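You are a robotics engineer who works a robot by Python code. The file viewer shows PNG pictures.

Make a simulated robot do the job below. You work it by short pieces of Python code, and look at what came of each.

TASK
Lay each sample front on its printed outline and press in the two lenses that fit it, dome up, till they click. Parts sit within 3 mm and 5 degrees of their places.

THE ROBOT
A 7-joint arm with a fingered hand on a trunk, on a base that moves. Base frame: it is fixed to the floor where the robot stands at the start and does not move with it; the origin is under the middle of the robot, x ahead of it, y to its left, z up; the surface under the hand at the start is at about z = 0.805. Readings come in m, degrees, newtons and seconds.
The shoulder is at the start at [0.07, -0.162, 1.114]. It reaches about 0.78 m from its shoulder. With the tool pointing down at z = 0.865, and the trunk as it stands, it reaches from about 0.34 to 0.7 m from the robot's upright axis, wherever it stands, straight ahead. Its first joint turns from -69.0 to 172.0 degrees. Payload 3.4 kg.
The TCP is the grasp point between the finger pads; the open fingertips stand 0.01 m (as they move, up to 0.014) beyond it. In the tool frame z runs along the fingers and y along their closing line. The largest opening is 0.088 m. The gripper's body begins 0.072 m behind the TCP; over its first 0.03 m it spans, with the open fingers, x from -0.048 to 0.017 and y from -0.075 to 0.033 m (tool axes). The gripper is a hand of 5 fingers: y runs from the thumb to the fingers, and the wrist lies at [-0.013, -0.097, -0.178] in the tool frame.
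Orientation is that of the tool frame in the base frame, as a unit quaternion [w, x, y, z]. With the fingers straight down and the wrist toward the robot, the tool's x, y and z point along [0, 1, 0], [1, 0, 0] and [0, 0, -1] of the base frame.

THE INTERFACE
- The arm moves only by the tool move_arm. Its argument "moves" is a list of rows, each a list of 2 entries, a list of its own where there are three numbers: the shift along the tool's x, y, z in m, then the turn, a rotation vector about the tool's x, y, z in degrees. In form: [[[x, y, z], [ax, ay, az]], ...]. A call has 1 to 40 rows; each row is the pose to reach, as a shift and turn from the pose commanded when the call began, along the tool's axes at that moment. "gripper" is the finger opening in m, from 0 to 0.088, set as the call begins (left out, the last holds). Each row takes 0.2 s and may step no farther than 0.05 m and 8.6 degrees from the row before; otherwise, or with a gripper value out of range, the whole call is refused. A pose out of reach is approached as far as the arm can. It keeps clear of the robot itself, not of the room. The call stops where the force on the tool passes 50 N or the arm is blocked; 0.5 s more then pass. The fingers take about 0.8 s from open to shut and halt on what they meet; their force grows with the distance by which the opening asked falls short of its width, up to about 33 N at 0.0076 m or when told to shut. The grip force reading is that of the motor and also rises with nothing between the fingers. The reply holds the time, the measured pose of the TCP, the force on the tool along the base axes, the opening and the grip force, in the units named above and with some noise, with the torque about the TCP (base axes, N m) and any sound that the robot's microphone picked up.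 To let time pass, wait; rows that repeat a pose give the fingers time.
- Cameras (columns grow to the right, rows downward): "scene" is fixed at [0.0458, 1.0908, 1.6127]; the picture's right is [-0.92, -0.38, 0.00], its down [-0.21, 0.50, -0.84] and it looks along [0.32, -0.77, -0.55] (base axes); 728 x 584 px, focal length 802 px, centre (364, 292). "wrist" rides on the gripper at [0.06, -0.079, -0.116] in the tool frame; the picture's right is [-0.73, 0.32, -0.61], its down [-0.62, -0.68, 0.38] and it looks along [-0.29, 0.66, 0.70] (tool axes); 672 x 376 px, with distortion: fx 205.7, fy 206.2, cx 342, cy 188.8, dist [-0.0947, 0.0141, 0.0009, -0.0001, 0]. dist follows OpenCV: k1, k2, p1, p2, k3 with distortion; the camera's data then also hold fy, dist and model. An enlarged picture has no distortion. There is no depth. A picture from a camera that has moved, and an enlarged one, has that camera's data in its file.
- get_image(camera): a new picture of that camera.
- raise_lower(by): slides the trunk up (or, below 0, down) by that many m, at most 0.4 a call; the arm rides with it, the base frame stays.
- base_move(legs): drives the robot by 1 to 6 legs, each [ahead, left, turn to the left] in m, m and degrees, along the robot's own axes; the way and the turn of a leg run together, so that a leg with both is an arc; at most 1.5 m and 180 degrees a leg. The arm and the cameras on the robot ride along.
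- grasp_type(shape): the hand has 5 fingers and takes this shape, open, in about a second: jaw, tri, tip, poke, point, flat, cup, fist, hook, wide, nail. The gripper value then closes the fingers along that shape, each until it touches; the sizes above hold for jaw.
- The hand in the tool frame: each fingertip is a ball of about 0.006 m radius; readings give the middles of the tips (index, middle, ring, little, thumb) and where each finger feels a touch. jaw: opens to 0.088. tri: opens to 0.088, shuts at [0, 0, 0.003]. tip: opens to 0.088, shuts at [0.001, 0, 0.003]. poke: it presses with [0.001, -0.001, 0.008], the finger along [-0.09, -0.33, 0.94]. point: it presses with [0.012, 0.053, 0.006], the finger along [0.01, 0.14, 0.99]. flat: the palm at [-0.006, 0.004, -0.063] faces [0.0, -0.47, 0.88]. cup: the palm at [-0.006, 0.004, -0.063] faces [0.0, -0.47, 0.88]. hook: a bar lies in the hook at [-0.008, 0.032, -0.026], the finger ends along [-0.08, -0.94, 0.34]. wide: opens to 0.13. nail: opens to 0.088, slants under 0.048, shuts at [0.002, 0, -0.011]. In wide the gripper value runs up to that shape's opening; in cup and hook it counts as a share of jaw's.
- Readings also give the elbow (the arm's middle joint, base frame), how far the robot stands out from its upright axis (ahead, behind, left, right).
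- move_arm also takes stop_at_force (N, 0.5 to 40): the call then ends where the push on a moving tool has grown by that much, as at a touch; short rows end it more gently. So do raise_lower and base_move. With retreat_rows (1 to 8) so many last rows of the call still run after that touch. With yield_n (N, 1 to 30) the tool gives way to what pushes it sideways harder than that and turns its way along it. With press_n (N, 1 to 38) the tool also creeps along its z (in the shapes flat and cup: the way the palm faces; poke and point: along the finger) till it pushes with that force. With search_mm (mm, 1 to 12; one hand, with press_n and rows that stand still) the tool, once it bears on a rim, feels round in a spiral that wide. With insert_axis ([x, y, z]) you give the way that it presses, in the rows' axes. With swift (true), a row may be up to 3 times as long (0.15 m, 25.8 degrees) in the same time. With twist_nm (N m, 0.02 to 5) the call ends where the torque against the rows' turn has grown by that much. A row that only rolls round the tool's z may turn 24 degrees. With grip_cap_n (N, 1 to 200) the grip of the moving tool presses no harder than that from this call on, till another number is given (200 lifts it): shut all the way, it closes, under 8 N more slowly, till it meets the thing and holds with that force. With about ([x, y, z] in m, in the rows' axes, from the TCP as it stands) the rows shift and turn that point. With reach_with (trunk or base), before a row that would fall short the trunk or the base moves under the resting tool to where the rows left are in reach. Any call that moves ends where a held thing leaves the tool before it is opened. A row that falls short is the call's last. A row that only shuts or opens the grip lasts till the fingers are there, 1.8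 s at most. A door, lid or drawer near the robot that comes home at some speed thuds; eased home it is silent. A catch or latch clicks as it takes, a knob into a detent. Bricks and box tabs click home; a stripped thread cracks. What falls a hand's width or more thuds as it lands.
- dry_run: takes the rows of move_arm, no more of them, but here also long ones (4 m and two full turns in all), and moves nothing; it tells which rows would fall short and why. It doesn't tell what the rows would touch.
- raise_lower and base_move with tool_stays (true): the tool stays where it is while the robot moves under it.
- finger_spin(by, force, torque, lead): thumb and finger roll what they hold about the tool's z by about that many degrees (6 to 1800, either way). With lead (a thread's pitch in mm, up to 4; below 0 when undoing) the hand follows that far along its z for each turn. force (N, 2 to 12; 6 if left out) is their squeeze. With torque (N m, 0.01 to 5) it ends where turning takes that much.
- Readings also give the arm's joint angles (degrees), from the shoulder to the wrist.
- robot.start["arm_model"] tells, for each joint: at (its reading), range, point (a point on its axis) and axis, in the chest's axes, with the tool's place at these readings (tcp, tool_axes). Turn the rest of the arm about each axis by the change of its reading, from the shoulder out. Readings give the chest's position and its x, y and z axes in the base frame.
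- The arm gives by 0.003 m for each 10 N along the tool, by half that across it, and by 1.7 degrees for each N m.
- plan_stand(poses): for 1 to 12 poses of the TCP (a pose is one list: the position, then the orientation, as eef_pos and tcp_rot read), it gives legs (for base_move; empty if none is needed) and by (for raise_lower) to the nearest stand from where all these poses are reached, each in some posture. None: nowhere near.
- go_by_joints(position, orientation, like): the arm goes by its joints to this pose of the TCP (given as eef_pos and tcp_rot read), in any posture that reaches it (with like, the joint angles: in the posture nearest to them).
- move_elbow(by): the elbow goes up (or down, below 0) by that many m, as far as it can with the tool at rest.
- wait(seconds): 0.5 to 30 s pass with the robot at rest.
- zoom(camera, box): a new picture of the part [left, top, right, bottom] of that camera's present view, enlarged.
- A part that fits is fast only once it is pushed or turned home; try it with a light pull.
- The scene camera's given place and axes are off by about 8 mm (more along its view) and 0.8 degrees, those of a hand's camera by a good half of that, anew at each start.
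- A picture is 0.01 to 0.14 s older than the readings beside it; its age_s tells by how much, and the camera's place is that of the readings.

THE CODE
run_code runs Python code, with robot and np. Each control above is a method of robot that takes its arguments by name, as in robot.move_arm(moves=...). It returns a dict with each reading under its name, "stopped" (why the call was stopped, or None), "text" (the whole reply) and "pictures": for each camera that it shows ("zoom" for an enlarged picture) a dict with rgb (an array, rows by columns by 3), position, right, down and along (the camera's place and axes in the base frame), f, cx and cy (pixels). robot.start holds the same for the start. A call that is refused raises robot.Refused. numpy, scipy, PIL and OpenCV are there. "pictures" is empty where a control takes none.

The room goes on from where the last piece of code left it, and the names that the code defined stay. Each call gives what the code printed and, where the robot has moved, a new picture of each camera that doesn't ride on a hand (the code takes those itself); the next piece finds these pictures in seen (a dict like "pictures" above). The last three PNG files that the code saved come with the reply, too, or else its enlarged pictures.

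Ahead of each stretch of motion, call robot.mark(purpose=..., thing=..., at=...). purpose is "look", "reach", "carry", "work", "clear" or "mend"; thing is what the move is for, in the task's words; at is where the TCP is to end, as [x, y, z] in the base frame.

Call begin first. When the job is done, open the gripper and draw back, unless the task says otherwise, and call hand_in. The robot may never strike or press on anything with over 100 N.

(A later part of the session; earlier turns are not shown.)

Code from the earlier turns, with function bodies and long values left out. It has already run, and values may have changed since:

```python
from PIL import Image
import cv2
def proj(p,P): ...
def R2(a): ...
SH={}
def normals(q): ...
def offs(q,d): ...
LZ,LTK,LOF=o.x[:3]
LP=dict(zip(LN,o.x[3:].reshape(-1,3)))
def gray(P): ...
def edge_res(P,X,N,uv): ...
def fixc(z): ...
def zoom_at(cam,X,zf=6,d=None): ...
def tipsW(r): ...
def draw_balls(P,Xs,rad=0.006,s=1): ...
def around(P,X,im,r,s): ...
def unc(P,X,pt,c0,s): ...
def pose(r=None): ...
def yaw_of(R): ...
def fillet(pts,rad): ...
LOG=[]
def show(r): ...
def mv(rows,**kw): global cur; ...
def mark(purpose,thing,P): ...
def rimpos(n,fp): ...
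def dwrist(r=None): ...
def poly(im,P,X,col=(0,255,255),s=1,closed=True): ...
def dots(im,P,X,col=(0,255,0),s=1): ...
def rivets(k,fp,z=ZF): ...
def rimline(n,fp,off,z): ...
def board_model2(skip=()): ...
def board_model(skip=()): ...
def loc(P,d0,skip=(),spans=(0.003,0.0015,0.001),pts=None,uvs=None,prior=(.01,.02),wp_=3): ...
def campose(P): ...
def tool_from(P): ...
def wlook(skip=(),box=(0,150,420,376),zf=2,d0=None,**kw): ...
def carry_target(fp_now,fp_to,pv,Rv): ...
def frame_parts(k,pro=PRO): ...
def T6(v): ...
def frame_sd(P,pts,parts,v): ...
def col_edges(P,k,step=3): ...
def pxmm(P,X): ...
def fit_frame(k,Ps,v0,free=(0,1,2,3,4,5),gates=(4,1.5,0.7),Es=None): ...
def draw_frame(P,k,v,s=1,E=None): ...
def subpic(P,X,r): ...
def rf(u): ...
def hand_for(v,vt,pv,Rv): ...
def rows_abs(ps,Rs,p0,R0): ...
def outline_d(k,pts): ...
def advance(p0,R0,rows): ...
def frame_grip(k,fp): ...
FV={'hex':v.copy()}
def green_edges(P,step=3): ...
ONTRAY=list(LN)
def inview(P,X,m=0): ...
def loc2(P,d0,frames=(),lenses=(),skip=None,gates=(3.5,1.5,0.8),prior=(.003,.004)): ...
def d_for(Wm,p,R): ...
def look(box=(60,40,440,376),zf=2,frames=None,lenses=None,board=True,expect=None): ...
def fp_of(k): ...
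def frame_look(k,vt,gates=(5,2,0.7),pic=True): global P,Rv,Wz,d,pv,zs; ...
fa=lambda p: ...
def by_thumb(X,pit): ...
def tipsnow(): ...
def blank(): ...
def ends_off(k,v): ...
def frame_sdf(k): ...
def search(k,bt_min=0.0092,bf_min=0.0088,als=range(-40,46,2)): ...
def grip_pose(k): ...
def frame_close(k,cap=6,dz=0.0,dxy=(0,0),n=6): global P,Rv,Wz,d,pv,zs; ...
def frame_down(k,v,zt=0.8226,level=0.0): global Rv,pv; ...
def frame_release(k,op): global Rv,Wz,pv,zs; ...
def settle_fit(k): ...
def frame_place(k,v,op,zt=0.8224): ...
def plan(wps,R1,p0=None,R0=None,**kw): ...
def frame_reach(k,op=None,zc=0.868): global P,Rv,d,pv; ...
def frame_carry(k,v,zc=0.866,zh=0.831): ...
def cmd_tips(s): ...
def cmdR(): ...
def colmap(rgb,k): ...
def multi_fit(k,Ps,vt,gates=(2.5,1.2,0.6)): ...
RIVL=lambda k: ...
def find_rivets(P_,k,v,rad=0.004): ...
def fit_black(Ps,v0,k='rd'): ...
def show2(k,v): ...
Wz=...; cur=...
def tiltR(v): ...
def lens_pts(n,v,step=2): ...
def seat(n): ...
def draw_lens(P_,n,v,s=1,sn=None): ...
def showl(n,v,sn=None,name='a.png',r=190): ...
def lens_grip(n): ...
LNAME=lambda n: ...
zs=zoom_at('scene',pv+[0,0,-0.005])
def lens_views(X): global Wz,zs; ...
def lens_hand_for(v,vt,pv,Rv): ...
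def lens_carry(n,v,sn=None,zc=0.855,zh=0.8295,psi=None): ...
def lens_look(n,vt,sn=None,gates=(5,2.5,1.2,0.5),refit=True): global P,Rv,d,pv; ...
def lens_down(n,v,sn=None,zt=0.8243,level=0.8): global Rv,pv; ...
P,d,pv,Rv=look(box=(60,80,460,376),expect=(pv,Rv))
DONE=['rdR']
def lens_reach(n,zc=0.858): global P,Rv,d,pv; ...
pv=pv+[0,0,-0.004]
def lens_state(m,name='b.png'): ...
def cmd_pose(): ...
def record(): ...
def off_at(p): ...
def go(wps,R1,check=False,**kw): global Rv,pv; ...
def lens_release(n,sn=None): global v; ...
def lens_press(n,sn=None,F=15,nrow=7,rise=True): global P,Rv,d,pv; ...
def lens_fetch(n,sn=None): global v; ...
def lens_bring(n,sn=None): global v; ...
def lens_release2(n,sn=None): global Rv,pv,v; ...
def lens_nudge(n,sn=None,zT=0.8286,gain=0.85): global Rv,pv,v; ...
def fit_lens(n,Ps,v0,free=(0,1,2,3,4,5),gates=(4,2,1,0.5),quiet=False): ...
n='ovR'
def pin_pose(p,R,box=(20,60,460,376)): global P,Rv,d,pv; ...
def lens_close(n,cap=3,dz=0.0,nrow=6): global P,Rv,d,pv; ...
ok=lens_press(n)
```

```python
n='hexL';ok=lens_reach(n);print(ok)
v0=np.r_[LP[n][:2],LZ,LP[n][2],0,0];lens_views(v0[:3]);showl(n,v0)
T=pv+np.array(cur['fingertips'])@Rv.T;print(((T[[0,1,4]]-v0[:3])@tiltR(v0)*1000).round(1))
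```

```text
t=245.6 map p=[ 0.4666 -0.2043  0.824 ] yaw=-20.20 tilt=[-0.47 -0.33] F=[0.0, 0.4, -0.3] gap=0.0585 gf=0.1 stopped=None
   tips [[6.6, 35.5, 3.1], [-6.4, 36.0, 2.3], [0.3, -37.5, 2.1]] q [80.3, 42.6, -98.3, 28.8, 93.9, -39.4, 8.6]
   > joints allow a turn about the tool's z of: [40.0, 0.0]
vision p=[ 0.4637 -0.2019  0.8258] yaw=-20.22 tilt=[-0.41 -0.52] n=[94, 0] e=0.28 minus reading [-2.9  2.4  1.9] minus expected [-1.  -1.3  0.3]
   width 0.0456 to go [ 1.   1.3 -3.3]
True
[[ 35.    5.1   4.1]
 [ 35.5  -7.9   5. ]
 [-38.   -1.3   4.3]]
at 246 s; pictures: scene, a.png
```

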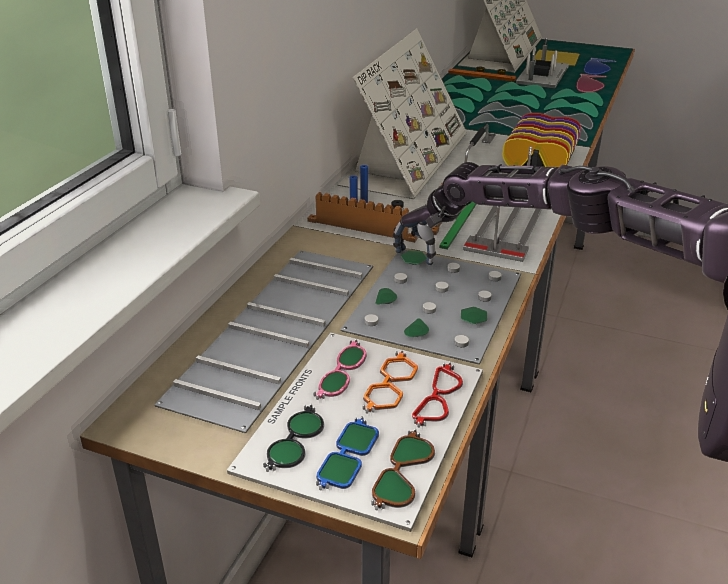

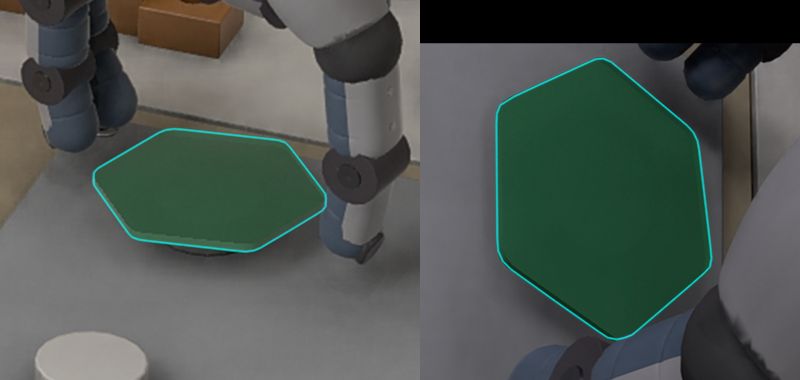

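```python
record();v=lens_close(n)
if cur['stopped'] or cur['gripper_force']<1.5 or np.abs(v[4:]).max()>np.radians(5): print('CHECK grip');showl(n,v)
else: print(lens_bring(n))
```

```text
true minus commanded [-3.   1.8  2.5] [-0.19  0.01  0.06]
t=247.1 map p=[ 0.4665 -0.2011  0.8216] yaw=-20.20 tilt=[-0.11 -0.64] F=[0.7, 0.1, -0.4] gap=0.0424 gf=2.9 stopped=None
   tips [[8.3, 26.9, 2.8], [-6.3, 26.5, 3.6], [0.2, -29.1, 3.3]] q [79.8, 42.4, -98.0, 28.8, 94.0, -38.7, 8.8]
   > mean force: [-0.19, 0.25, 0.33]
   > touch: [[0.0074, 0.0218, 0.0027], [-0.007, 0.0224, 0.0045], -, -, [0.0004, -0.0238, 0.0038]]
   > joints allow a turn about the tool's z of: [40.0, 0.0]
lens hexL: xyz=[ 0.4638 -0.2011  0.819 ] yaw,tilt=[-19.5   0.    0. ] score=293 (first 293, shift [0. 0. 0.])
lens hexL: xyz=[ 0.464  -0.2013  0.8186] yaw,tilt=[-19.4  -0.2   0.1] score=313 (first 313, shift [0. 0. 0.])
   moved [ 0.7 -1.2 -0.3] tips over lens mid [1.4 0.5 0.3]
t=250.6 map p=[0.374  0.2062 0.8322] yaw=-1.13 tilt=[ 0.16 -0.65] F=[-0.4, 0.3, -0.5] gap=0.0423 gf=2.8 stopped=None
   tips [[8.4, 26.0, 2.8], [-7.0, 27.5, 2.9], [0.9, -29.2, 2.1]] q [91.6, 29.0, -111.5, 100.7, 46.8, -63.3, 89.6]
   > touch: [[0.0083, 0.0221, 0.0038], [-0.0069, 0.0213, 0.0034], -, -, [0.0006, -0.025, 0.0032]]
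   > joints allow a turn about the tool's z of: [90.0, -40.0]
vision p=[0.374  0.207  0.8344] yaw=-1.18 tilt=[ 0.05 -0.53] n=[102, 49, 284, 65, 239, 48, 714] e=0.32 minus reading [-0.   0.8  2.2] minus expected [-0.3  0.5 -0.1]
lens hexL: xyz=[0.3733 0.2065 0.8305] yaw,tilt=[-0.9 -2.8  0.8] score=356 (first 356, shift [0. 0. 0.])
   front moved [ 0.1 -0. ] [320, 356]
   lens off seat mm [-0.6  0.8] yaw -0.7
   true minus commanded [-1.2  1.   2.7] [-0.03  0.1  -0.22]
t=252.2 map p=[0.3752 0.2044 0.8268] yaw=-0.16 tilt=[ 1.46 -1.14] F=[0.0, -0.6, -0.5] gap=0.0423 gf=2.9 stopped=None
   tips [[8.4, 26.0, 2.8], [-7.0, 27.5, 2.9], [0.9, -29.2, 2.1]] q [90.4, 30.0, -111.4, 100.8, 44.9, -61.1, 89.6]
   > touch: [[0.0079, 0.0218, 0.0042], [-0.0079, 0.0231, 0.0038], -, -, [-0.0004, -0.0243, 0.0024]]
   > joints allow a turn about the tool's z of: [90.0, -40.0]
vision p=[0.3745 0.2063 0.828 ] yaw=-0.19 tilt=[ 1.39 -1.06] n=[153, 67, 318, 64, 246, 35, 713] e=0.33 minus reading [-0.7  1.9  1.1] minus expected [ 0.   0.2 -0.4]
lens hexL: xyz=[0.3739 0.2059 0.8241] yaw,tilt=[ 0.2 -1.5  0.2] score=338 (first 338, shift [0. 0. 0.])
   front moved [-0.1  0. ] [293, 413]
   lens off seat mm [0.1 0.3] yaw 0.4
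True
at 252 s; pictures: scene, a.png
```

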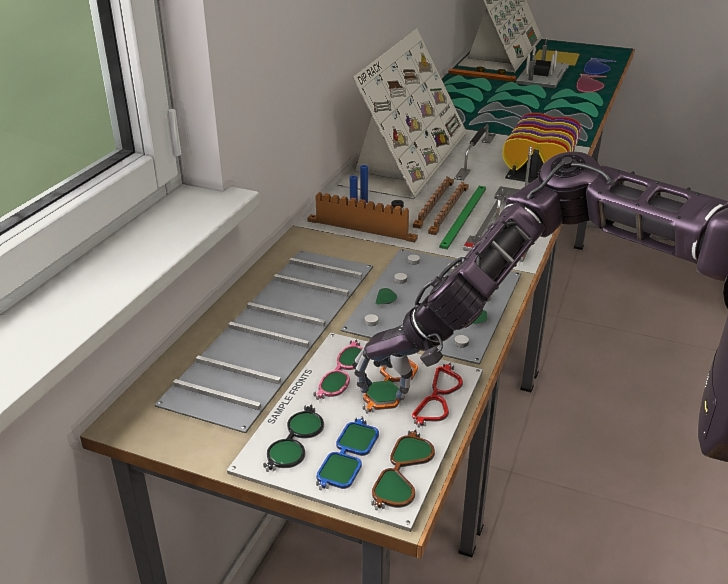

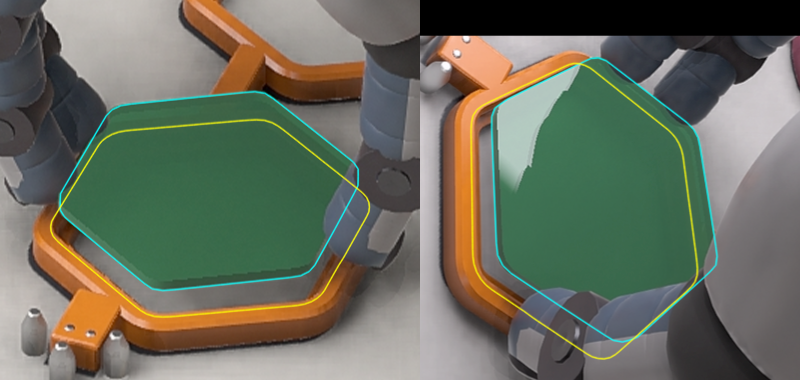

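```python
v=lens_release(n)
```

```text
t=253.6 map p=[0.3751 0.2043 0.8268] yaw=0.00 tilt=[ 1.38 -1.05] F=[0.2, -0.3, 0.6] gap=0.057 gf=0.0 stopped=None
   tips [[7.6, 35.1, 4.1], [-7.0, 35.7, 3.1], [-0.8, -36.3, 1.4]] q [90.4, 30.0, -111.4, 100.8, 44.9, -61.1, 89.6]
   > mean force: [-0.1, 0.17, 0.36]
   > joints allow a turn about the tool's z of: [90.0, -40.0]
lens hexL: xyz=[0.3739 0.2049 0.8166] yaw,tilt=[0.8 2.2 1.2] score=349 (first 338, shift [ 0.1 -0.2 -0.2])
   lens off seat mm [ 0.1 -0.8] yaw 1.0
at 254 s; pictures: scene, a.png
```

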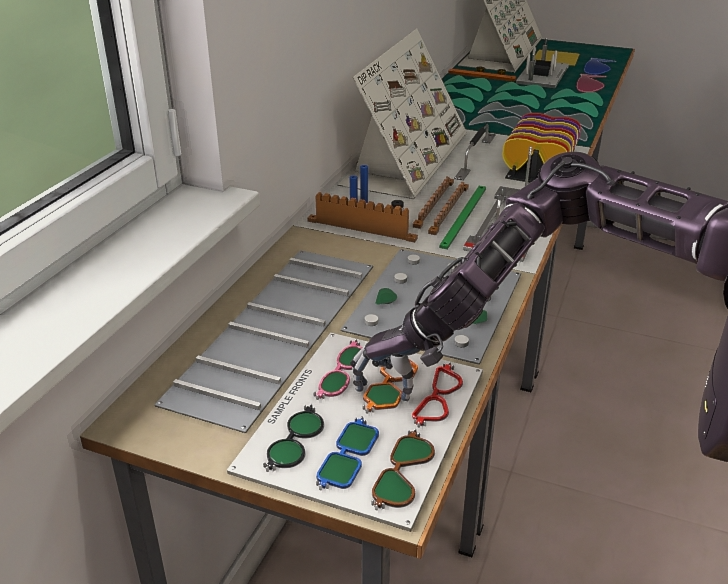

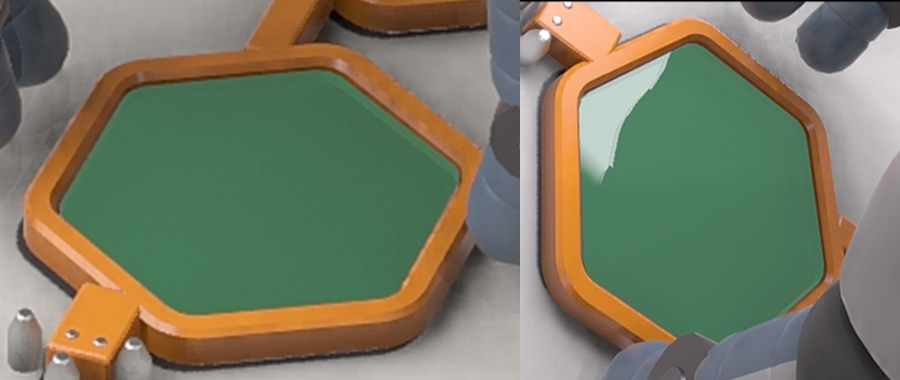

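```python
ok=lens_press(n);lens_state(n)
```

```text
t=254.7 map p=[0.3754 0.206  0.8316] yaw=-0.16 tilt=[0.32 0.32] F=[0.3, 0.2, 0.6] gap=0.0309 gf=0.0 stopped=None
   tips [[7.4, 19.9, 4.6], [-6.9, 19.6, 2.8], [-0.3, -23.3, 1.9]] q [91.6, 29.6, -111.1, 100.3, 48.1, -62.1, 87.5]
   > joints allow a turn about the tool's z of: [90.0, -40.0]
t=256.9 map p=[0.3778 0.2067 0.8236] yaw=-0.24 tilt=[ 0.73 -0.57] F=[5.3, 2.5, 12.7] gap=0.0058 gf=9.9 stopped=None
   tips [[7.4, 4.6, 2.2], [-8.3, 2.3, 0.6], [1.7, -2.0, 0.1]] q [90.1, 29.3, -111.0, 99.3, 46.0, -61.4, 88.2]
   > mean force: [2.73, 0.73, 10.57]
   > touch: [[0.0033, 0.0062, 0.0086], -, -, -, -]
   > joints allow a turn about the tool's z of: [90.0, -40.0]
NO SNAP ['rdR', 'rdL', 'sqL', 'sqR', 'aviL', 'aviR', 'ovL', 'ovR']
at 257 s; pictures: scene, b.png
```

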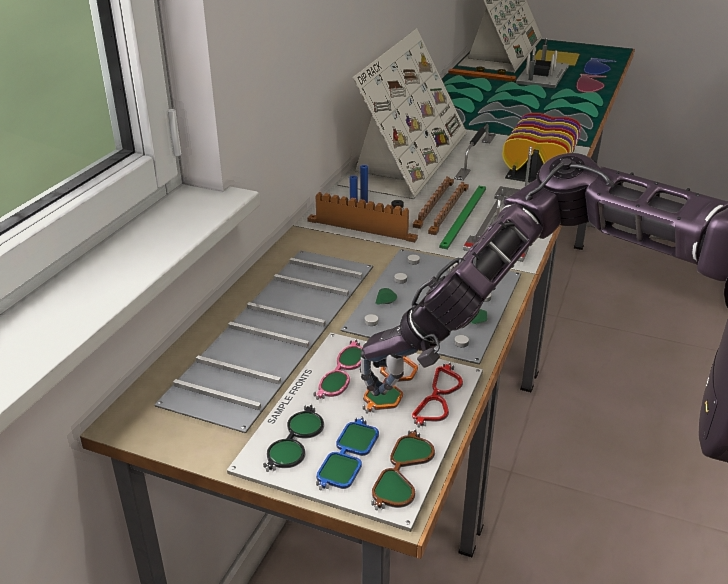

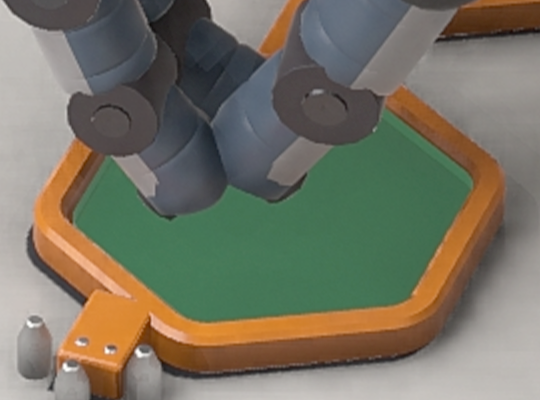

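```python
for L in LOG[-4:]: print(L['text'][:900]);print('--')
P,d,pv,Rv=look(box=(60,80,460,376))
s_=seat(n);v0=np.r_[s_[:2],0.8165,s_[2],0,0];lens_views(v0[:3])
a_=around(zs,v0[:3],cv2.resize(zs['rgb'],None,fx=2,fy=2,interpolation=cv2.INTER_CUBIC),260,2)[70:-70];b_=around(Wz,v0[:3],cv2.resize(Wz['rgb'],None,fx=1.15,fy=1.15,interpolation=cv2.INTER_CUBIC),190,1.15)
Image.fromarray((255*(np.hstack([a_,b_])/255)**0.7).astype(np.uint8)).save('a.png')
```

```text
clock: 252.2
eef_pos: [0.3769, 0.207, 0.8252]
tcp_rot: [-0.002, 0.708, 0.706, 0.016]
ft_force: [0.0, -0.6, -0.5]
torque: [-0.03, 0.0, -0.01]
finger_gap: 0.0423
gripper_force: 2.9
shape: tri
fingertips: [[0.0084, 0.026, 0.0028], [-0.007, 0.0275, 0.0029], [-0.0214, -0.005, -0.0507], [-0.0299, -0.0073, -0.0558], [0.0009, -0.0292, 0.0021]]
touch: [[0.0079, 0.0218, 0.0042], [-0.0079, 0.0231, 0.0038], -, -, [-0.0004, -0.0243, 0.0024]]
joint angles: [90.4, 30.0, -111.4, 100.8, 44.9, -61.1, 89.6]
elbow: [0.1677, -0.0301, 1.0947]
joints allow a turn about the tool's z of: [90.0, -40.0]
trunk travel left (down, up): [-0.587, 0.353]
robot x, y, heading: [-0.1798, 0.2667, -0.4]
stands out: [0.612, 0.261, 0.261, 0.364]
chest position: [-0.1785, 0.2664, 1.1032]
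chest axes: [[1.0, -0.0061, -0.001], [0.0061, 1.0, 0.0013], [0.001, -0.0013, 1.0]]
--
clock: 253.6
eef_pos: [0.3768, 0.2069, 0.8251]
tcp_rot: [-0.002, 0.707, 0.707, 0.015]
ft_force: [0.2, -0.3, 0.6]
mean force: [-0.1, 0.17, 0.36]
torque: [0.0, 0.02, 0.0]
finger_gap: 0.057
gripper_force: 0.0
shape: tri
fingertips: [[0.0076, 0.0351, 0.0041], [-0.007, 0.0357, 0.0031], [-0.0209, -0.0048, -0.0477], [-0.0311, -0.0068, -0.0537], [-0.0008, -0.0363, 0.0014]]
joint angles: [90.4, 30.0, -111.4, 100.8, 44.9, -61.1, 89.6]
elbow: [0.1677, -0.0301, 1.0947]
joints allow a turn about the tool's z of: [90.0, -40.0]
trunk travel left (down, up): [-0.587, 0.353]
robot x, y, heading: [-0.1798, 0.2667, -0.4]
stands out: [0.616, 0.261, 0.261, 0.364]
chest position: [-0.1785, 0.2664, 1.1032]
chest axes: [[1.0, -0.0061, -0.001], [0.0061, 1.0, 0.0013], [0.001, -0.0013, 1.0]]
--
clock: 254.7
eef_pos: [0.3771, 0.2086, 0.8299]
tcp_rot: [-0.004, 0.708, 0.706, 0.0]
ft_force: [0.3, 0.2, 0.6]
torque: [0.0, 0.01, 0.01]
finger_gap: 0.0309
gripper_force: 0.0
shape: tri
fingertips: [[0.0074, 0.0199, 0.0046], [-0.0069, 0.0196, 0.0028], [-0.0204, -0.0057, -0.045], [-0.0298, -0.0073, -0.0518], [-0.0003, -0.0233, 0.0019]]
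joint angles: [91.6, 29.6, -111.1, 100.3, 48.1, -62.1, 87.5]
elbow: [0.1727, -0.027, 1.1007]
joints allow a turn about the tool's z of: [90.0, -40.0]
trunk travel left (down, up): [-0.587, 0.353]
robot x, y, heading: [-0.1798, 0.2667, -0.4]
stands out: [0.607, 0.261, 0.261, 0.362]
chest position: [-0.1785, 0.2664, 1.1032]
chest axes: [[1.0, -0.0061, -0.001], [0.0061, 1.0, 0.0013], [0.001, -0.0013, 1.0]]
--
clock: 256.9
eef_pos: [0.3795, 0.2093, 0.8219]
tcp_rot: [-0.001, 0.709, 0.706, 0.008]
ft_force: [5.3, 2.5, 12.7]
mean force: [2.73, 0.73, 10.57]
torque: [0.05, -0.12, -0.02]
finger_gap: 0.0058
gripper_force: 9.9
shape: tri
fingertips: [[0.0074, 0.0046, 0.0022], [-0.0083, 0.0023, 0.0006], [-0.0204, -0.0057, -0.0528], [-0.0312, -0.0054, -0.0576], [0.0017, -0.002, 0.0001]]
touch: [[0.0033, 0.0062, 0.0086], -, -, -, -]
joint angles: [90.1, 29.3, -111.0, 99.3, 46.0, -61.4, 88.2]
elbow: [0.1703, -0.0254, 1.0931]
joints allow a turn about the tool's z of: [90.0, -40.0]
trunk travel left (down, up): [-0.587, 0.353]
robot x, y, heading: [-0.1798, 0.2668, -0.4]
stands out: [0.598, 0.261, 0.261, 0.36]
chest position: [-0.1783, 0.2663, 1.1032]
chest axes: [[1.0, -0.0059, -0.0002], [0.0059, 1.0, 0.0007], [0.0002, -0.0007, 1.0]]
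--
vision p=[0.3768 0.2072 0.8272] yaw=-0.28 tilt=[ 0.69 -0.5 ] n=[182, 64, 288, 60, 254, 35, 714] e=0.34 minus reading [-1.   0.5  3.6]
at 257 s; pictures: a.png
```

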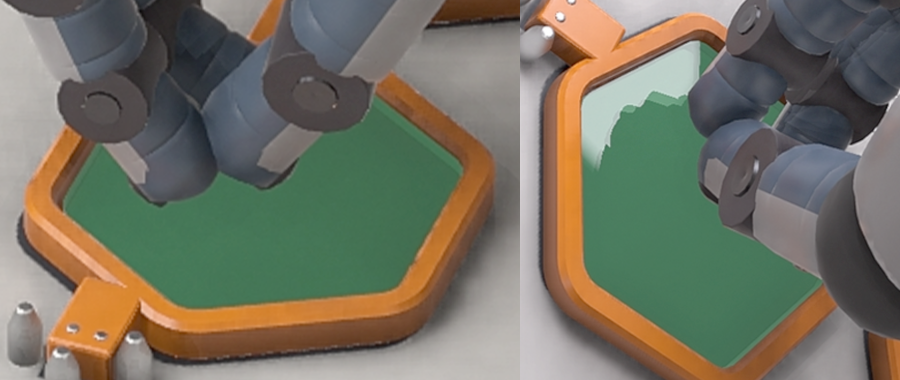

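```python
mark('work',LNAME(n),[s_[0],s_[1],0.826])
mv([[[0,0,0],[0,0,0]]]*6,press_n=22);lens_state(n)
```

```text
t=258.6 map p=[0.3774 0.2064 0.824 ] yaw=-0.32 tilt=[ 0.97 -0.81] F=[4.0, -0.2, 25.0] gap=0.0024 gf=0.1 stopped=None
   tips [[6.8, 4.9, 1.8], [-7.6, 5.8, 2.4], [1.7, -3.2, 0.4]] q [89.8, 29.3, -110.8, 99.1, 45.6, -61.3, 88.3]
   > mean force: [4.83, 1.09, 21.3]
   > touch: [[0.0047, 0.0062, 0.0096], [-0.0079, 0.0036, 0.009], -, -, [0.0041, -0.0038, 0.0074]]
   > joints allow a turn about the tool's z of: [90.0, -40.0]
at 259 s; pictures: scene, b.png
```

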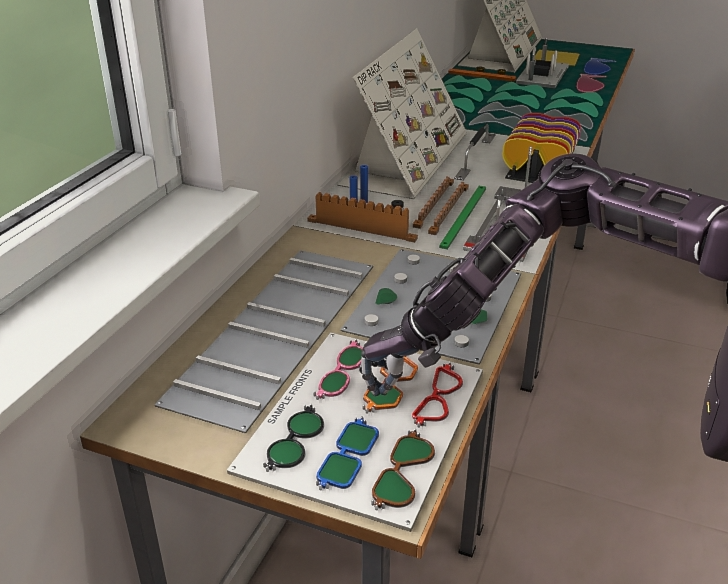

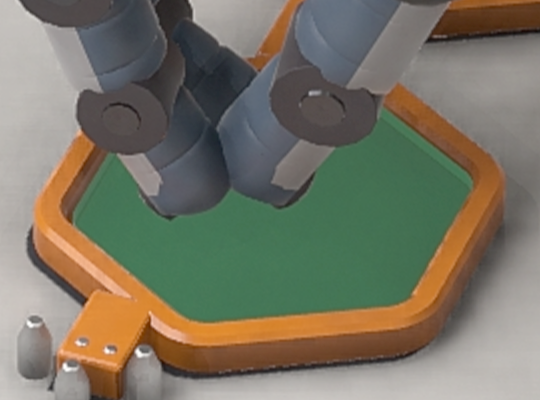

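```python
print({k:type(SH[k]) for k in SH}, LOF, LTK, LZ)
import matplotlib
print('mpl ok')
for m in ('hexL','hexR'):
    q=SH[m]*1000;print(m,q.shape,q.min(0).round(2),q.max(0).round(2))
print(np.abs(SH['hexL']-SH['hexR']).max())
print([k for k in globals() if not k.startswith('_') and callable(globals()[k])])
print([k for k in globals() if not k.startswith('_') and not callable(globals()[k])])
```

```text
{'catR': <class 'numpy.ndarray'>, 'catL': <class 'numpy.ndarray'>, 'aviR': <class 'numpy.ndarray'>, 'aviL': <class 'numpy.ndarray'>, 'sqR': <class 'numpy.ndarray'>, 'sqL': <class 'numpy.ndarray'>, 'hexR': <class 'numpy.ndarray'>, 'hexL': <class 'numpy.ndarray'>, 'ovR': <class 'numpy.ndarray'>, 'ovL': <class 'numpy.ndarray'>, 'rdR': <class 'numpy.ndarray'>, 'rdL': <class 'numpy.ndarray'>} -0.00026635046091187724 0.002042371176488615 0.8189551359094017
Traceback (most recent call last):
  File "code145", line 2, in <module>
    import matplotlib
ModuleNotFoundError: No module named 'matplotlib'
at 259 s; pictures: none, as the robot has not moved
```

```python
for m in ('hexL','hexR'):
    q=SH[m]*1000;print(m,q.shape,q.min(0).round(2),q.max(0).round(2))
    r=np.hypot(*q.T);a=np.degrees(np.arctan2(q[:,1],q[:,0]));o=np.argsort(a)
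    print([(int(t),round(float(np.interp(t,a[o],r[o],period=360)),2)) for t in range(-180,180,10)])
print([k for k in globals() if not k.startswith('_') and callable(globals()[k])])
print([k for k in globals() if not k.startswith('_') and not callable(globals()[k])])
```

```text
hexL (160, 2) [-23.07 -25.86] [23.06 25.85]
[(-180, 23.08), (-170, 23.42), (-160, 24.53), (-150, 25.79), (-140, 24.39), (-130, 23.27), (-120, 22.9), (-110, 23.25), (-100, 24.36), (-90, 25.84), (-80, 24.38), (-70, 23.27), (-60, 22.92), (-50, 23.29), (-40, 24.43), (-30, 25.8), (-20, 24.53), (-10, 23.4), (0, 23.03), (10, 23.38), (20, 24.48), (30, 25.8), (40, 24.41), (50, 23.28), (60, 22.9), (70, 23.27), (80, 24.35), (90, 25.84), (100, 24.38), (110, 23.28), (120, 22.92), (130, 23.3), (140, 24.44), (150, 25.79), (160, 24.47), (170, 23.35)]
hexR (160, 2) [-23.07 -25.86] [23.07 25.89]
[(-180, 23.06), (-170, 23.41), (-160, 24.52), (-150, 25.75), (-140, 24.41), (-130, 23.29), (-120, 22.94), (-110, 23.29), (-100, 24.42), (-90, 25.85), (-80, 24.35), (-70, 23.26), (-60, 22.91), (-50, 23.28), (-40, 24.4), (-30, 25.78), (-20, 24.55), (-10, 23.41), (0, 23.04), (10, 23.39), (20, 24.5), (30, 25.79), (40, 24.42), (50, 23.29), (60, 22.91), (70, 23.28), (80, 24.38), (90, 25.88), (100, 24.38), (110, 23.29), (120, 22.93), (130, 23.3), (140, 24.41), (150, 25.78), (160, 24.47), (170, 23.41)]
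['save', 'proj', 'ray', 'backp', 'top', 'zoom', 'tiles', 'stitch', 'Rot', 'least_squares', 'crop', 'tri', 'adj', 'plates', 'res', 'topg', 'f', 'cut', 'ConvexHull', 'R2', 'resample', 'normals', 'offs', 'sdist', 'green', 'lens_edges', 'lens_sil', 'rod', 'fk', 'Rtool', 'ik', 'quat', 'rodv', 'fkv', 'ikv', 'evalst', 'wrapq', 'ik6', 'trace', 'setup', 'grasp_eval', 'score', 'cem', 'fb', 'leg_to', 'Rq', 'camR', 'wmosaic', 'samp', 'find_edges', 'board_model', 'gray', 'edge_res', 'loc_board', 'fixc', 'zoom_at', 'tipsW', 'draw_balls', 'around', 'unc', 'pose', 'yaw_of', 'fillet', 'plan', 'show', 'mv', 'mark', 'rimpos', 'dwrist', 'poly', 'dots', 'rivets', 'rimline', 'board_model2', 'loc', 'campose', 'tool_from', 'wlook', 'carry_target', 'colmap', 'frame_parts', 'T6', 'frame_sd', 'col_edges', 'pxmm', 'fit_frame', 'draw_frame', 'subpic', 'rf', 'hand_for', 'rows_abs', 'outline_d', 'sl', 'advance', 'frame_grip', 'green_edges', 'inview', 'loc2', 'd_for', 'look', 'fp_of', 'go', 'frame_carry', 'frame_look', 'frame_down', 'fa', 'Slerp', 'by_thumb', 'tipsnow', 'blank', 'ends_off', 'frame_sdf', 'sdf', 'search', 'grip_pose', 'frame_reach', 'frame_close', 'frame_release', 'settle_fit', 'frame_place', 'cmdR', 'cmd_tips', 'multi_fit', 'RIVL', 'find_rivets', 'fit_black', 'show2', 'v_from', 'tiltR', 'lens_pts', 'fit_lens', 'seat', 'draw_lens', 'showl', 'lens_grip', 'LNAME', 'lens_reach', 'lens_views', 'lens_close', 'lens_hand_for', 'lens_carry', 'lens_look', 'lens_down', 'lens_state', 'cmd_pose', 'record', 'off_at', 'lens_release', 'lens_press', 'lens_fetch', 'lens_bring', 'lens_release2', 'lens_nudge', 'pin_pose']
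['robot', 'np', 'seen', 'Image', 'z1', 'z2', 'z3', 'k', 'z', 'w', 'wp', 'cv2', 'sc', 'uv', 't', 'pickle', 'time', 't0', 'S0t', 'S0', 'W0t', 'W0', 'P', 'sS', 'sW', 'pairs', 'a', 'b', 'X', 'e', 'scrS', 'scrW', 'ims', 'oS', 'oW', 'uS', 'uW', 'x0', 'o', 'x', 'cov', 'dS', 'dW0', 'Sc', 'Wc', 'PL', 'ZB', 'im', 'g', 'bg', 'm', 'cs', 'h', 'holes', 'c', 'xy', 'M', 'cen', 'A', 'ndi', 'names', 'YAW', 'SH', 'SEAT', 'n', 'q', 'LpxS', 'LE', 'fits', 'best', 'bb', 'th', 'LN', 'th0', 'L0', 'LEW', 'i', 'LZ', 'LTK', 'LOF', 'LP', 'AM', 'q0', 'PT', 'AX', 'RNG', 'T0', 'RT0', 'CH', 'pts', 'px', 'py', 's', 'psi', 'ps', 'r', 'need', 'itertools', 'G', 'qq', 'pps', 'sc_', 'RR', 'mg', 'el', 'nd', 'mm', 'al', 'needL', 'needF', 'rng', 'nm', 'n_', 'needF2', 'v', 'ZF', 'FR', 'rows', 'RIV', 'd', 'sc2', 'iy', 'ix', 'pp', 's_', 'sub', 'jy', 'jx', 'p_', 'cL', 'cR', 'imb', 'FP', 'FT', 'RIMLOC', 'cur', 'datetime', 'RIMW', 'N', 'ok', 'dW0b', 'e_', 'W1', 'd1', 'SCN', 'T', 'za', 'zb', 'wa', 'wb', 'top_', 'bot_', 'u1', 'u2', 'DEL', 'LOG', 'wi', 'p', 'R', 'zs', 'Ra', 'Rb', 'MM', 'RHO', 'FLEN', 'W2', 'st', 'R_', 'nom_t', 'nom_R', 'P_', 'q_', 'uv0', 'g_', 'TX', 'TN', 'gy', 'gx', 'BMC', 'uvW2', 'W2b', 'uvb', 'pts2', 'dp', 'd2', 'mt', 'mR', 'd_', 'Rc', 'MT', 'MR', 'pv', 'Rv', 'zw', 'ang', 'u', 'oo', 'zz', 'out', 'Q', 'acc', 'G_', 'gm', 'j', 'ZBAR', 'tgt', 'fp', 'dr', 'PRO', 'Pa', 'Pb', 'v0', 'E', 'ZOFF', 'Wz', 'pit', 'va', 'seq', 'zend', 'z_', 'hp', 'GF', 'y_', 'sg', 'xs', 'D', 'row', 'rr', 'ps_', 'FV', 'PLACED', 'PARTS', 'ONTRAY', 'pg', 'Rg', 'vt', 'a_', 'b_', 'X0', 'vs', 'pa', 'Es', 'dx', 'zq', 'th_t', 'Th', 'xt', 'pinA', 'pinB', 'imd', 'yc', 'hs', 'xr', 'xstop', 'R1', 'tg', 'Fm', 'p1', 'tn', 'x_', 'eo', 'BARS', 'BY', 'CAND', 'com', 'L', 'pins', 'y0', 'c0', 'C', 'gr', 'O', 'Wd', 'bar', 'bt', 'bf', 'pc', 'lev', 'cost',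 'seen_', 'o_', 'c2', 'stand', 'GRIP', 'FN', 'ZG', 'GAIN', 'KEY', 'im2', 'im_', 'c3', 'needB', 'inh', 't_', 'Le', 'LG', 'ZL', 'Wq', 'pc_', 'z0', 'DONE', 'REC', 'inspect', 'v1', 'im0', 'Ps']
at 259 s; pictures: none, as the robot has not moved
```

```python
ims=[]
for m in ('hexL','sqR','aviR','ovL'):
    s_=seat(m);z_=zoom_at('scene',np.r_[s_[:2],0.817])
    ims.append((255*(around(z_,np.r_[s_[:2],0.817],cv2.resize(z_['rgb'],None,fx=2.6,fy=2.6,interpolation=cv2.INTER_CUBIC),340,2.6)[90:-90]/255)**0.7).astype(np.uint8))
Image.fromarray(np.vstack([np.hstack(ims[:2]),np.hstack(ims[2:])])).save('a.png')
```

```text
at 259 s; pictures: a.png
```

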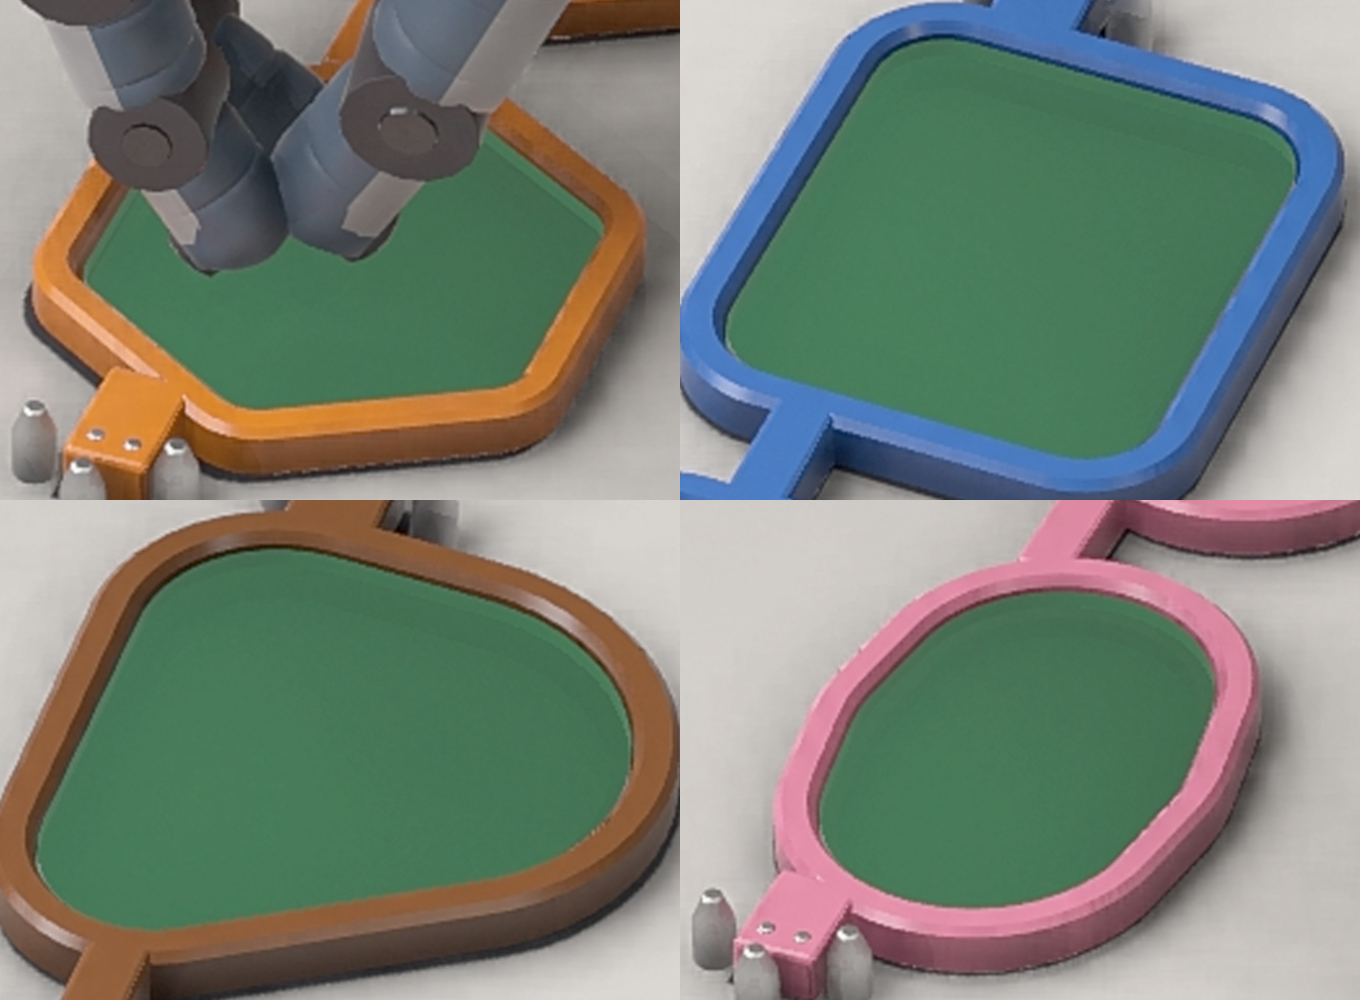

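```python
def far_profile(m,P_,show_=False):
    s_=seat(m);q=offs(SH[m],LOF);nn=normals(SH[m]) @R2(s_[2]).T;Q=q@R2(s_[2]).T+s_[:2]
    E=green_edges(P_,2);cam=np.array(P_['position']);out=[]
    for i in range(0,len(Q),4):
        u=Q[i]-cam[:2];u/=np.linalg.norm(u);c=abs(nn[i]@u);far=(Q[i]-s_[:2])@nn[i]*(nn[i]@u)>0
        if not far or c<0.6: continue
        zz=np.arange(0.812,0.8215,0.00005);uv=proj(P_,np.c_[np.tile(Q[i],(len(zz),1)),zz])
        D=np.linalg.norm(uv[:,None]-E[None],axis=2).min(1);j=D.argmin()
        if D[j]<1.2: out.append((int(np.degrees(np.arctan2(*(Q[i]-s_[:2])[::-1]))),round((zz[j]-0.812)*1000,1)))
    return out
for m in DONE+['hexL']:
    z_=zoom_at('scene',np.r_[seat(m)[:2],0.817]);print(m,far_profile(m,z_))
P,d,pv,Rv=look(box=(60,80,460,376));lens_views(np.r_[seat('hexL')[:2],0.817]);print('wrist hexL',far_profile('hexL',Wz));blank()
```

```text
rdR [(-116, np.float64(4.2)), (-107, np.float64(4.5)), (-98, np.float64(4.6)), (-89, np.float64(4.7)), (-80, np.float64(5.0)), (-71, np.float64(5.3)), (-62, np.float64(5.3)), (-53, np.float64(5.5)), (-44, np.float64(5.7)), (-35, np.float64(5.7)), (-26, np.float64(6.0)), (-17, np.float64(6.2)), (-8, np.float64(6.7))]
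rdL [(-110, np.float64(4.7)), (-101, np.float64(4.6)), (-92, np.float64(4.7)), (-83, np.float64(4.9)), (-74, np.float64(5.1)), (-65, np.float64(5.4)), (-56, np.float64(5.3)), (-47, np.float64(5.4)), (-38, np.float64(5.6)), (-29, np.float64(5.8)), (-20, np.float64(6.1)), (-11, np.float64(6.1))]
sqL [(-123, np.float64(5.1)), (-115, np.float64(5.3)), (-107, np.float64(5.6)), (-97, np.float64(5.5)), (-87, np.float64(5.4)), (-77, np.float64(5.8)), (-68, np.float64(5.7)), (-60, np.float64(5.6)), (-52, np.float64(5.8)), (-44, np.float64(5.6))]
sqR [(-123, np.float64(5.2)), (-116, np.float64(5.7)), (-107, np.float64(5.5)), (-97, np.float64(5.5)), (-87, np.float64(5.5)), (-77, np.float64(5.4)), (-68, np.float64(5.6)), (-60, np.float64(5.3)), (-52, np.float64(6.0)), (-44, np.float64(6.4))]
aviL [(-143, np.float64(5.1)), (-131, np.float64(5.1)), (-119, np.float64(4.9)), (-108, np.float64(5.2)), (-98, np.float64(5.3)), (-89, np.float64(5.3)), (-82, np.float64(5.1)), (-75, np.float64(5.5)), (-68, np.float64(5.6)), (-61, np.float64(6.1)), (-54, np.float64(6.3))]
aviR [(-133, np.float64(4.5)), (-125, np.float64(4.8)), (-116, np.float64(5.2)), (-107, np.float64(5.5)), (-97, np.float64(5.6)), (-87, np.float64(5.6)), (-77, np.float64(5.6)), (-68, np.float64(5.6)), (-59, np.float64(6.1)), (-50, np.float64(6.4)), (-41, np.float64(6.6))]
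ovL [(-104, np.float64(5.0)), (-96, np.float64(5.1)), (-89, np.float64(5.2)), (-81, np.float64(5.4)), (-73, np.float64(5.3)), (-66, np.float64(5.5)), (-58, np.float64(5.5)), (-50, np.float64(5.8)), (-41, np.float64(5.9))]
ovR [(-104, np.float64(4.7)), (-97, np.float64(5.1)), (-89, np.float64(4.9)), (-81, np.float64(5.3)), (-74, np.float64(5.5)), (-66, np.float64(5.7)), (-58, np.float64(5.8)), (-50, np.float64(6.1)), (-41, np.float64(6.5))]
hexL [(-137, np.float64(5.9)), (-128, np.float64(5.6)), (-118, np.float64(5.7)), (-108, np.float64(5.6))]
vision p=[0.3763 0.2069 0.8276] yaw=-0.34 tilt=[ 0.79 -0.9 ] n=[199, 67, 298, 59, 254, 36, 716] e=0.32 minus reading [-1.1  0.5  3.6]
wrist hexL [(25, np.float64(2.5)), (-91, np.float64(5.5)), (17, np.float64(0.7))]
at 259 s; pictures: n.png
```

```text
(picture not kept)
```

```python
n='hexR';ok=lens_reach(n);print(ok)
m='hexL';s_=seat(m);z_=zoom_at('scene',np.r_[s_[:2],0.817]);print([(a,float(b)) for a,b in far_profile(m,z_)])
Image.fromarray((255*(around(z_,np.r_[s_[:2],0.817],cv2.resize(z_['rgb'],None,fx=3.5,fy=3.5,interpolation=cv2.INTER_CUBIC),480,3.5)[130:-130]/255)**0.7).astype(np.uint8)).save('a.png')
```

```text
t=261.7 map p=[ 0.3024 -0.0536  0.824 ] yaw=14.54 tilt=[ 0.22 -0.46] F=[-0.1, -0.2, 0.3] gap=0.0594 gf=0.1 stopped=None
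   tips [[6.8, 35.7, 3.0], [-7.9, 35.6, 3.5], [0.3, -36.3, 1.6]] q [97.9, 75.1, -120.7, 106.5, 65.9, -32.5, 30.1]
   > joints allow a turn about the tool's z of: [130.0, 0.0]
vision p=[ 0.3008 -0.0516  0.8263] yaw=14.57 tilt=[ 0.28 -0.53] n=[31, 25, 50, 80, 0] e=0.30 minus reading [-1.6  2.   2.4] minus expected [-1.4 -0.6  0.8]
   width 0.0456 to go [ 1.4  0.6 -3.8]
True
[(-137, 4.2), (-128, 4.3), (-118, 4.4), (-108, 4.5), (-99, 4.6), (-91, 4.9), (-83, 6.0), (-74, 6.1), (-64, 6.1), (-55, 5.9), (-45, 6.0), (-36, 6.1), (-28, 6.8)]
at 262 s; pictures: scene, a.png
```

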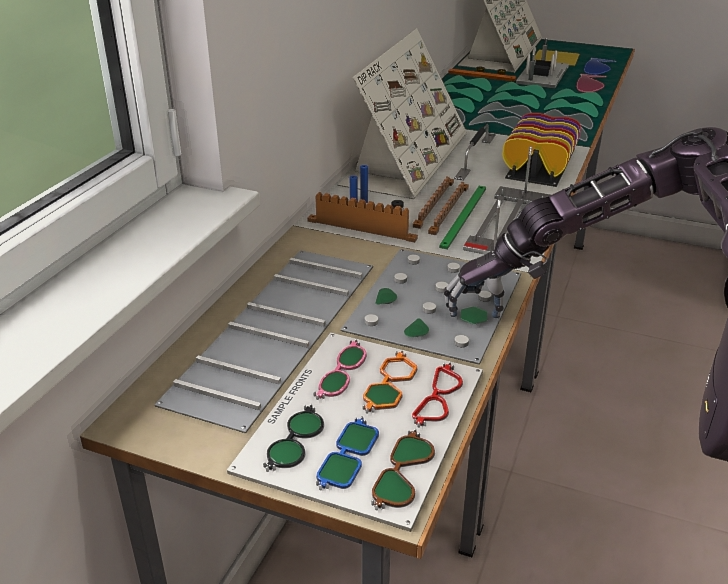

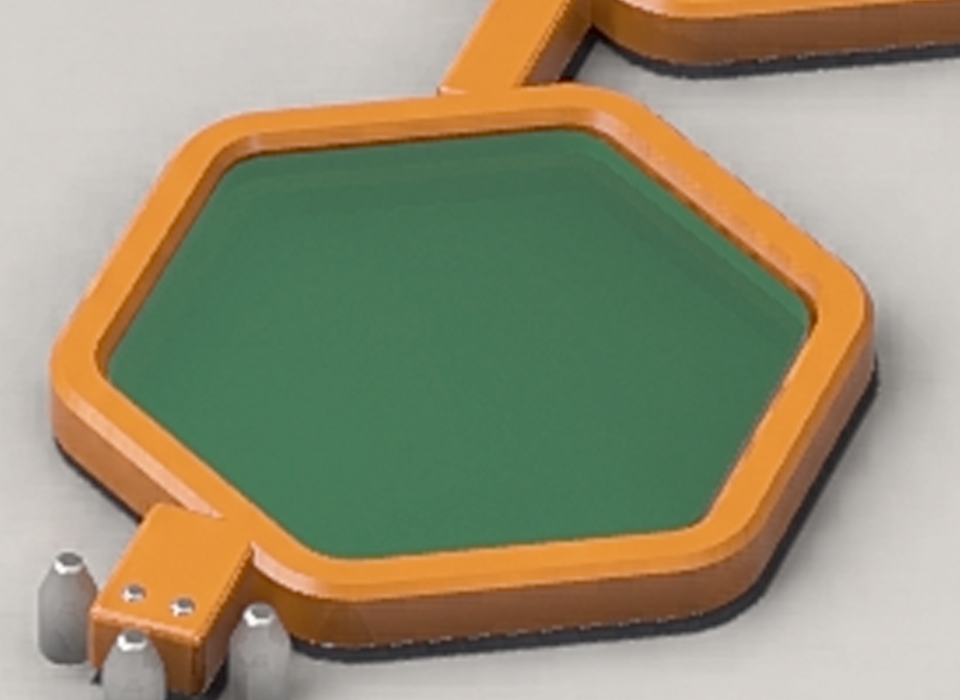

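```python
HEXL_A=z_
record();v=lens_close(n)
if cur['stopped'] or cur['gripper_force']<1.5 or np.abs(v[4:]).max()>np.radians(5): print('CHECK grip');showl(n,v)
else: print(lens_bring(n))
```

```text
true minus commanded [-2.7  1.9  4. ] [ 0.12  0.06 -0.25]
t=263.3 map p=[ 0.3025 -0.0543  0.8191] yaw=15.11 tilt=[-0.24 -0.69] F=[0.2, 0.1, 1.5] gap=0.0428 gf=3.4 stopped=None
   tips [[8.0, 26.3, 3.1], [-6.9, 26.1, 3.1], [-0.3, -29.5, 3.4]] q [97.1, 74.5, -120.8, 106.0, 65.0, -31.7, 30.3]
   > mean force: [0.0, -0.08, 0.31]
   > touch: [[0.0078, 0.0211, 0.0025], [-0.0083, 0.0224, 0.0027], -, -, [-0.0001, -0.0247, 0.0028]]
   > joints allow a turn about the tool's z of: [130.0, 0.0]
lens hexR: xyz=[ 0.3014 -0.0511  0.819 ] yaw,tilt=[15.9  0.   0. ] score=271 (first 271, shift [0. 0. 0.])
lens hexR: xyz=[ 0.3014 -0.051   0.8192] yaw,tilt=[16.  -0.4 -0.3] score=335 (first 335, shift [0. 0. 0.])
   moved [0.5 0.4 0.3] tips over lens mid [ 0.4  0.4 -0.4]
t=265.8 map p=[0.3767 0.1336 0.8298] yaw=-1.30 tilt=[-0.25 -0.73] F=[-0.1, -0.1, 0.2] gap=0.0428 gf=3.0 stopped=None
   tips [[6.6, 25.4, 3.3], [-6.9, 26.1, 3.1], [1.0, -29.4, 2.7]] q [91.8, 40.2, -112.2, 103.2, 45.9, -58.3, 82.7]
   > touch: [[0.0074, 0.0217, 0.0031], [-0.0076, 0.0214, 0.0032], -, -, [0.0012, -0.0236, 0.003]]
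   > joints allow a turn about the tool's z of: [90.0, -40.0]
vision p=[0.375  0.1346 0.833 ] yaw=-1.41 tilt=[-0.67 -0.91] n=[161, 161, 720, 46, 362] e=0.46 minus reading [-1.7  1.   3.1] minus expected [ 0.6 -0.1 -1.5]
lens hexR: xyz=[0.3734 0.1355 0.8307] yaw,tilt=[-1.8 -0.9  0. ] score=328 (first 328, shift [0. 0. 0.])
   front moved [1.1 0.1] [401, 265]
   lens off seat mm [-1.2  0.4] yaw -1.4
   true minus commanded [-0.3  0.7  1.6] [-0.26 -0.31 -0.31]
t=267.0 map p=[0.3766 0.1339 0.8268] yaw=0.24 tilt=[ 0.24 -0.4 ] F=[0.2, -0.3, -0.3] gap=0.0425 gf=3.2 stopped=None
   tips [[6.6, 25.4, 3.3], [-6.9, 26.1, 3.1], [1.0, -29.4, 2.7]] q [91.3, 40.6, -112.3, 102.5, 46.2, -56.3, 81.0]
   > touch: [[0.0076, 0.0221, 0.0035], [-0.0071, 0.0212, 0.0034], -, -, [0.0009, -0.0238, 0.0028]]
   > joints allow a turn about the tool's z of: [90.0, -30.0]
vision p=[0.3755 0.1347 0.8292] yaw=0.10 tilt=[-0.05 -0.54] n=[223, 165, 733, 55, 358] e=0.43 minus reading [-1.1  0.8  2.4] minus expected [-0.7  0.4  0.8]
lens hexR: xyz=[0.3742 0.1355 0.8266] yaw,tilt=[-0.2 -0.4  0.3] score=338 (first 338, shift [0. 0. 0.])
   front moved [ 0.1 -0.1] [436, 262]
   lens off seat mm [-0.6  0.4] yaw 0.2
True
at 267 s; pictures: scene, a.png
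```

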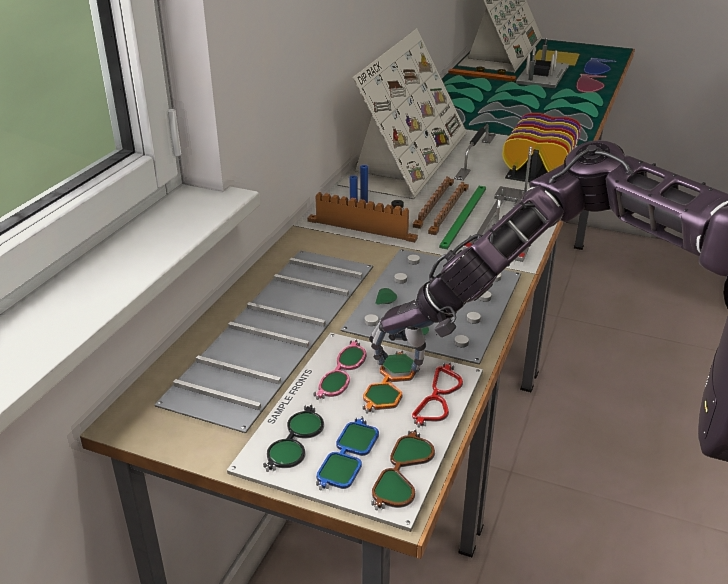

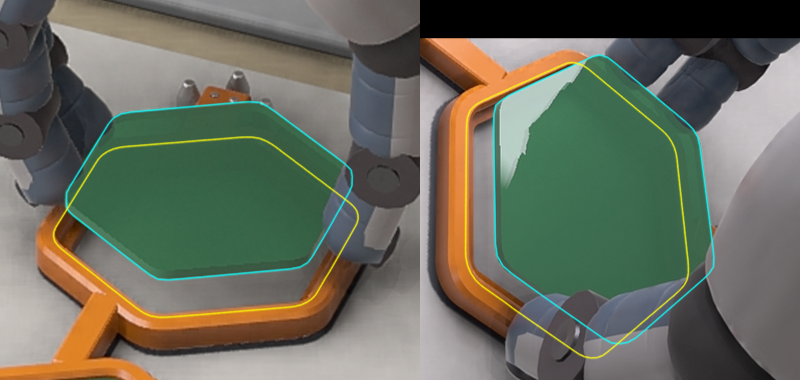

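```python
m='hexL';s_=seat(m);print(s_,FV['hex'])
z_=zoom_at('scene',np.r_[s_[:2],0.817]);print([(a,float(b)) for a,b in far_profile(m,z_)])
print([(a,float(b)) for a,b in far_profile(m,HEXL_A)])
zw=zoom_at('wrist',np.r_[s_[:2],0.817],zf=5,d=d);print(zw['rgb'].shape,[(a,float(b)) for a,b in far_profile(m,zw)])
Image.fromarray((255*(cv2.resize(zw['rgb'],None,fx=1.8,fy=1.8,interpolation=cv2.INTER_CUBIC)/255)**0.7).astype(np.uint8)).save('a.png')
```

```text
[ 0.37517808  0.20569336 -0.00616737] [ 0.38429755  0.17035892  0.81300704 -0.00616737  0.          0.        ]
[(-137, 5.4), (-128, 5.5), (-118, 5.1), (-108, 5.2), (-99, 5.3), (-91, 5.4), (-83, 5.7), (-74, 5.4), (-65, 5.5), (-55, 5.6), (-45, 5.3), (-36, 5.4), (-28, 5.8)]
[(-137, 5.2), (-128, 5.3), (-118, 5.3), (-108, 5.4), (-99, 5.5), (-91, 5.2), (-83, 5.6), (-74, 5.7), (-65, 5.4), (-55, 5.5), (-45, 5.6), (-36, 5.3), (-28, 5.5)]
(378, 672, 3) [(25, 5.1), (33, 5.2), (42, 5.1), (51, 4.9), (61, 5.0), (71, 4.9), (80, 5.1), (-83, 6.4), (-74, 6.4), (-28, 5.4), (-20, 5.2), (-11, 5.2), (-1, 5.1), (7, 5.2), (17, 5.2)]
at 267 s; pictures: a.png
```

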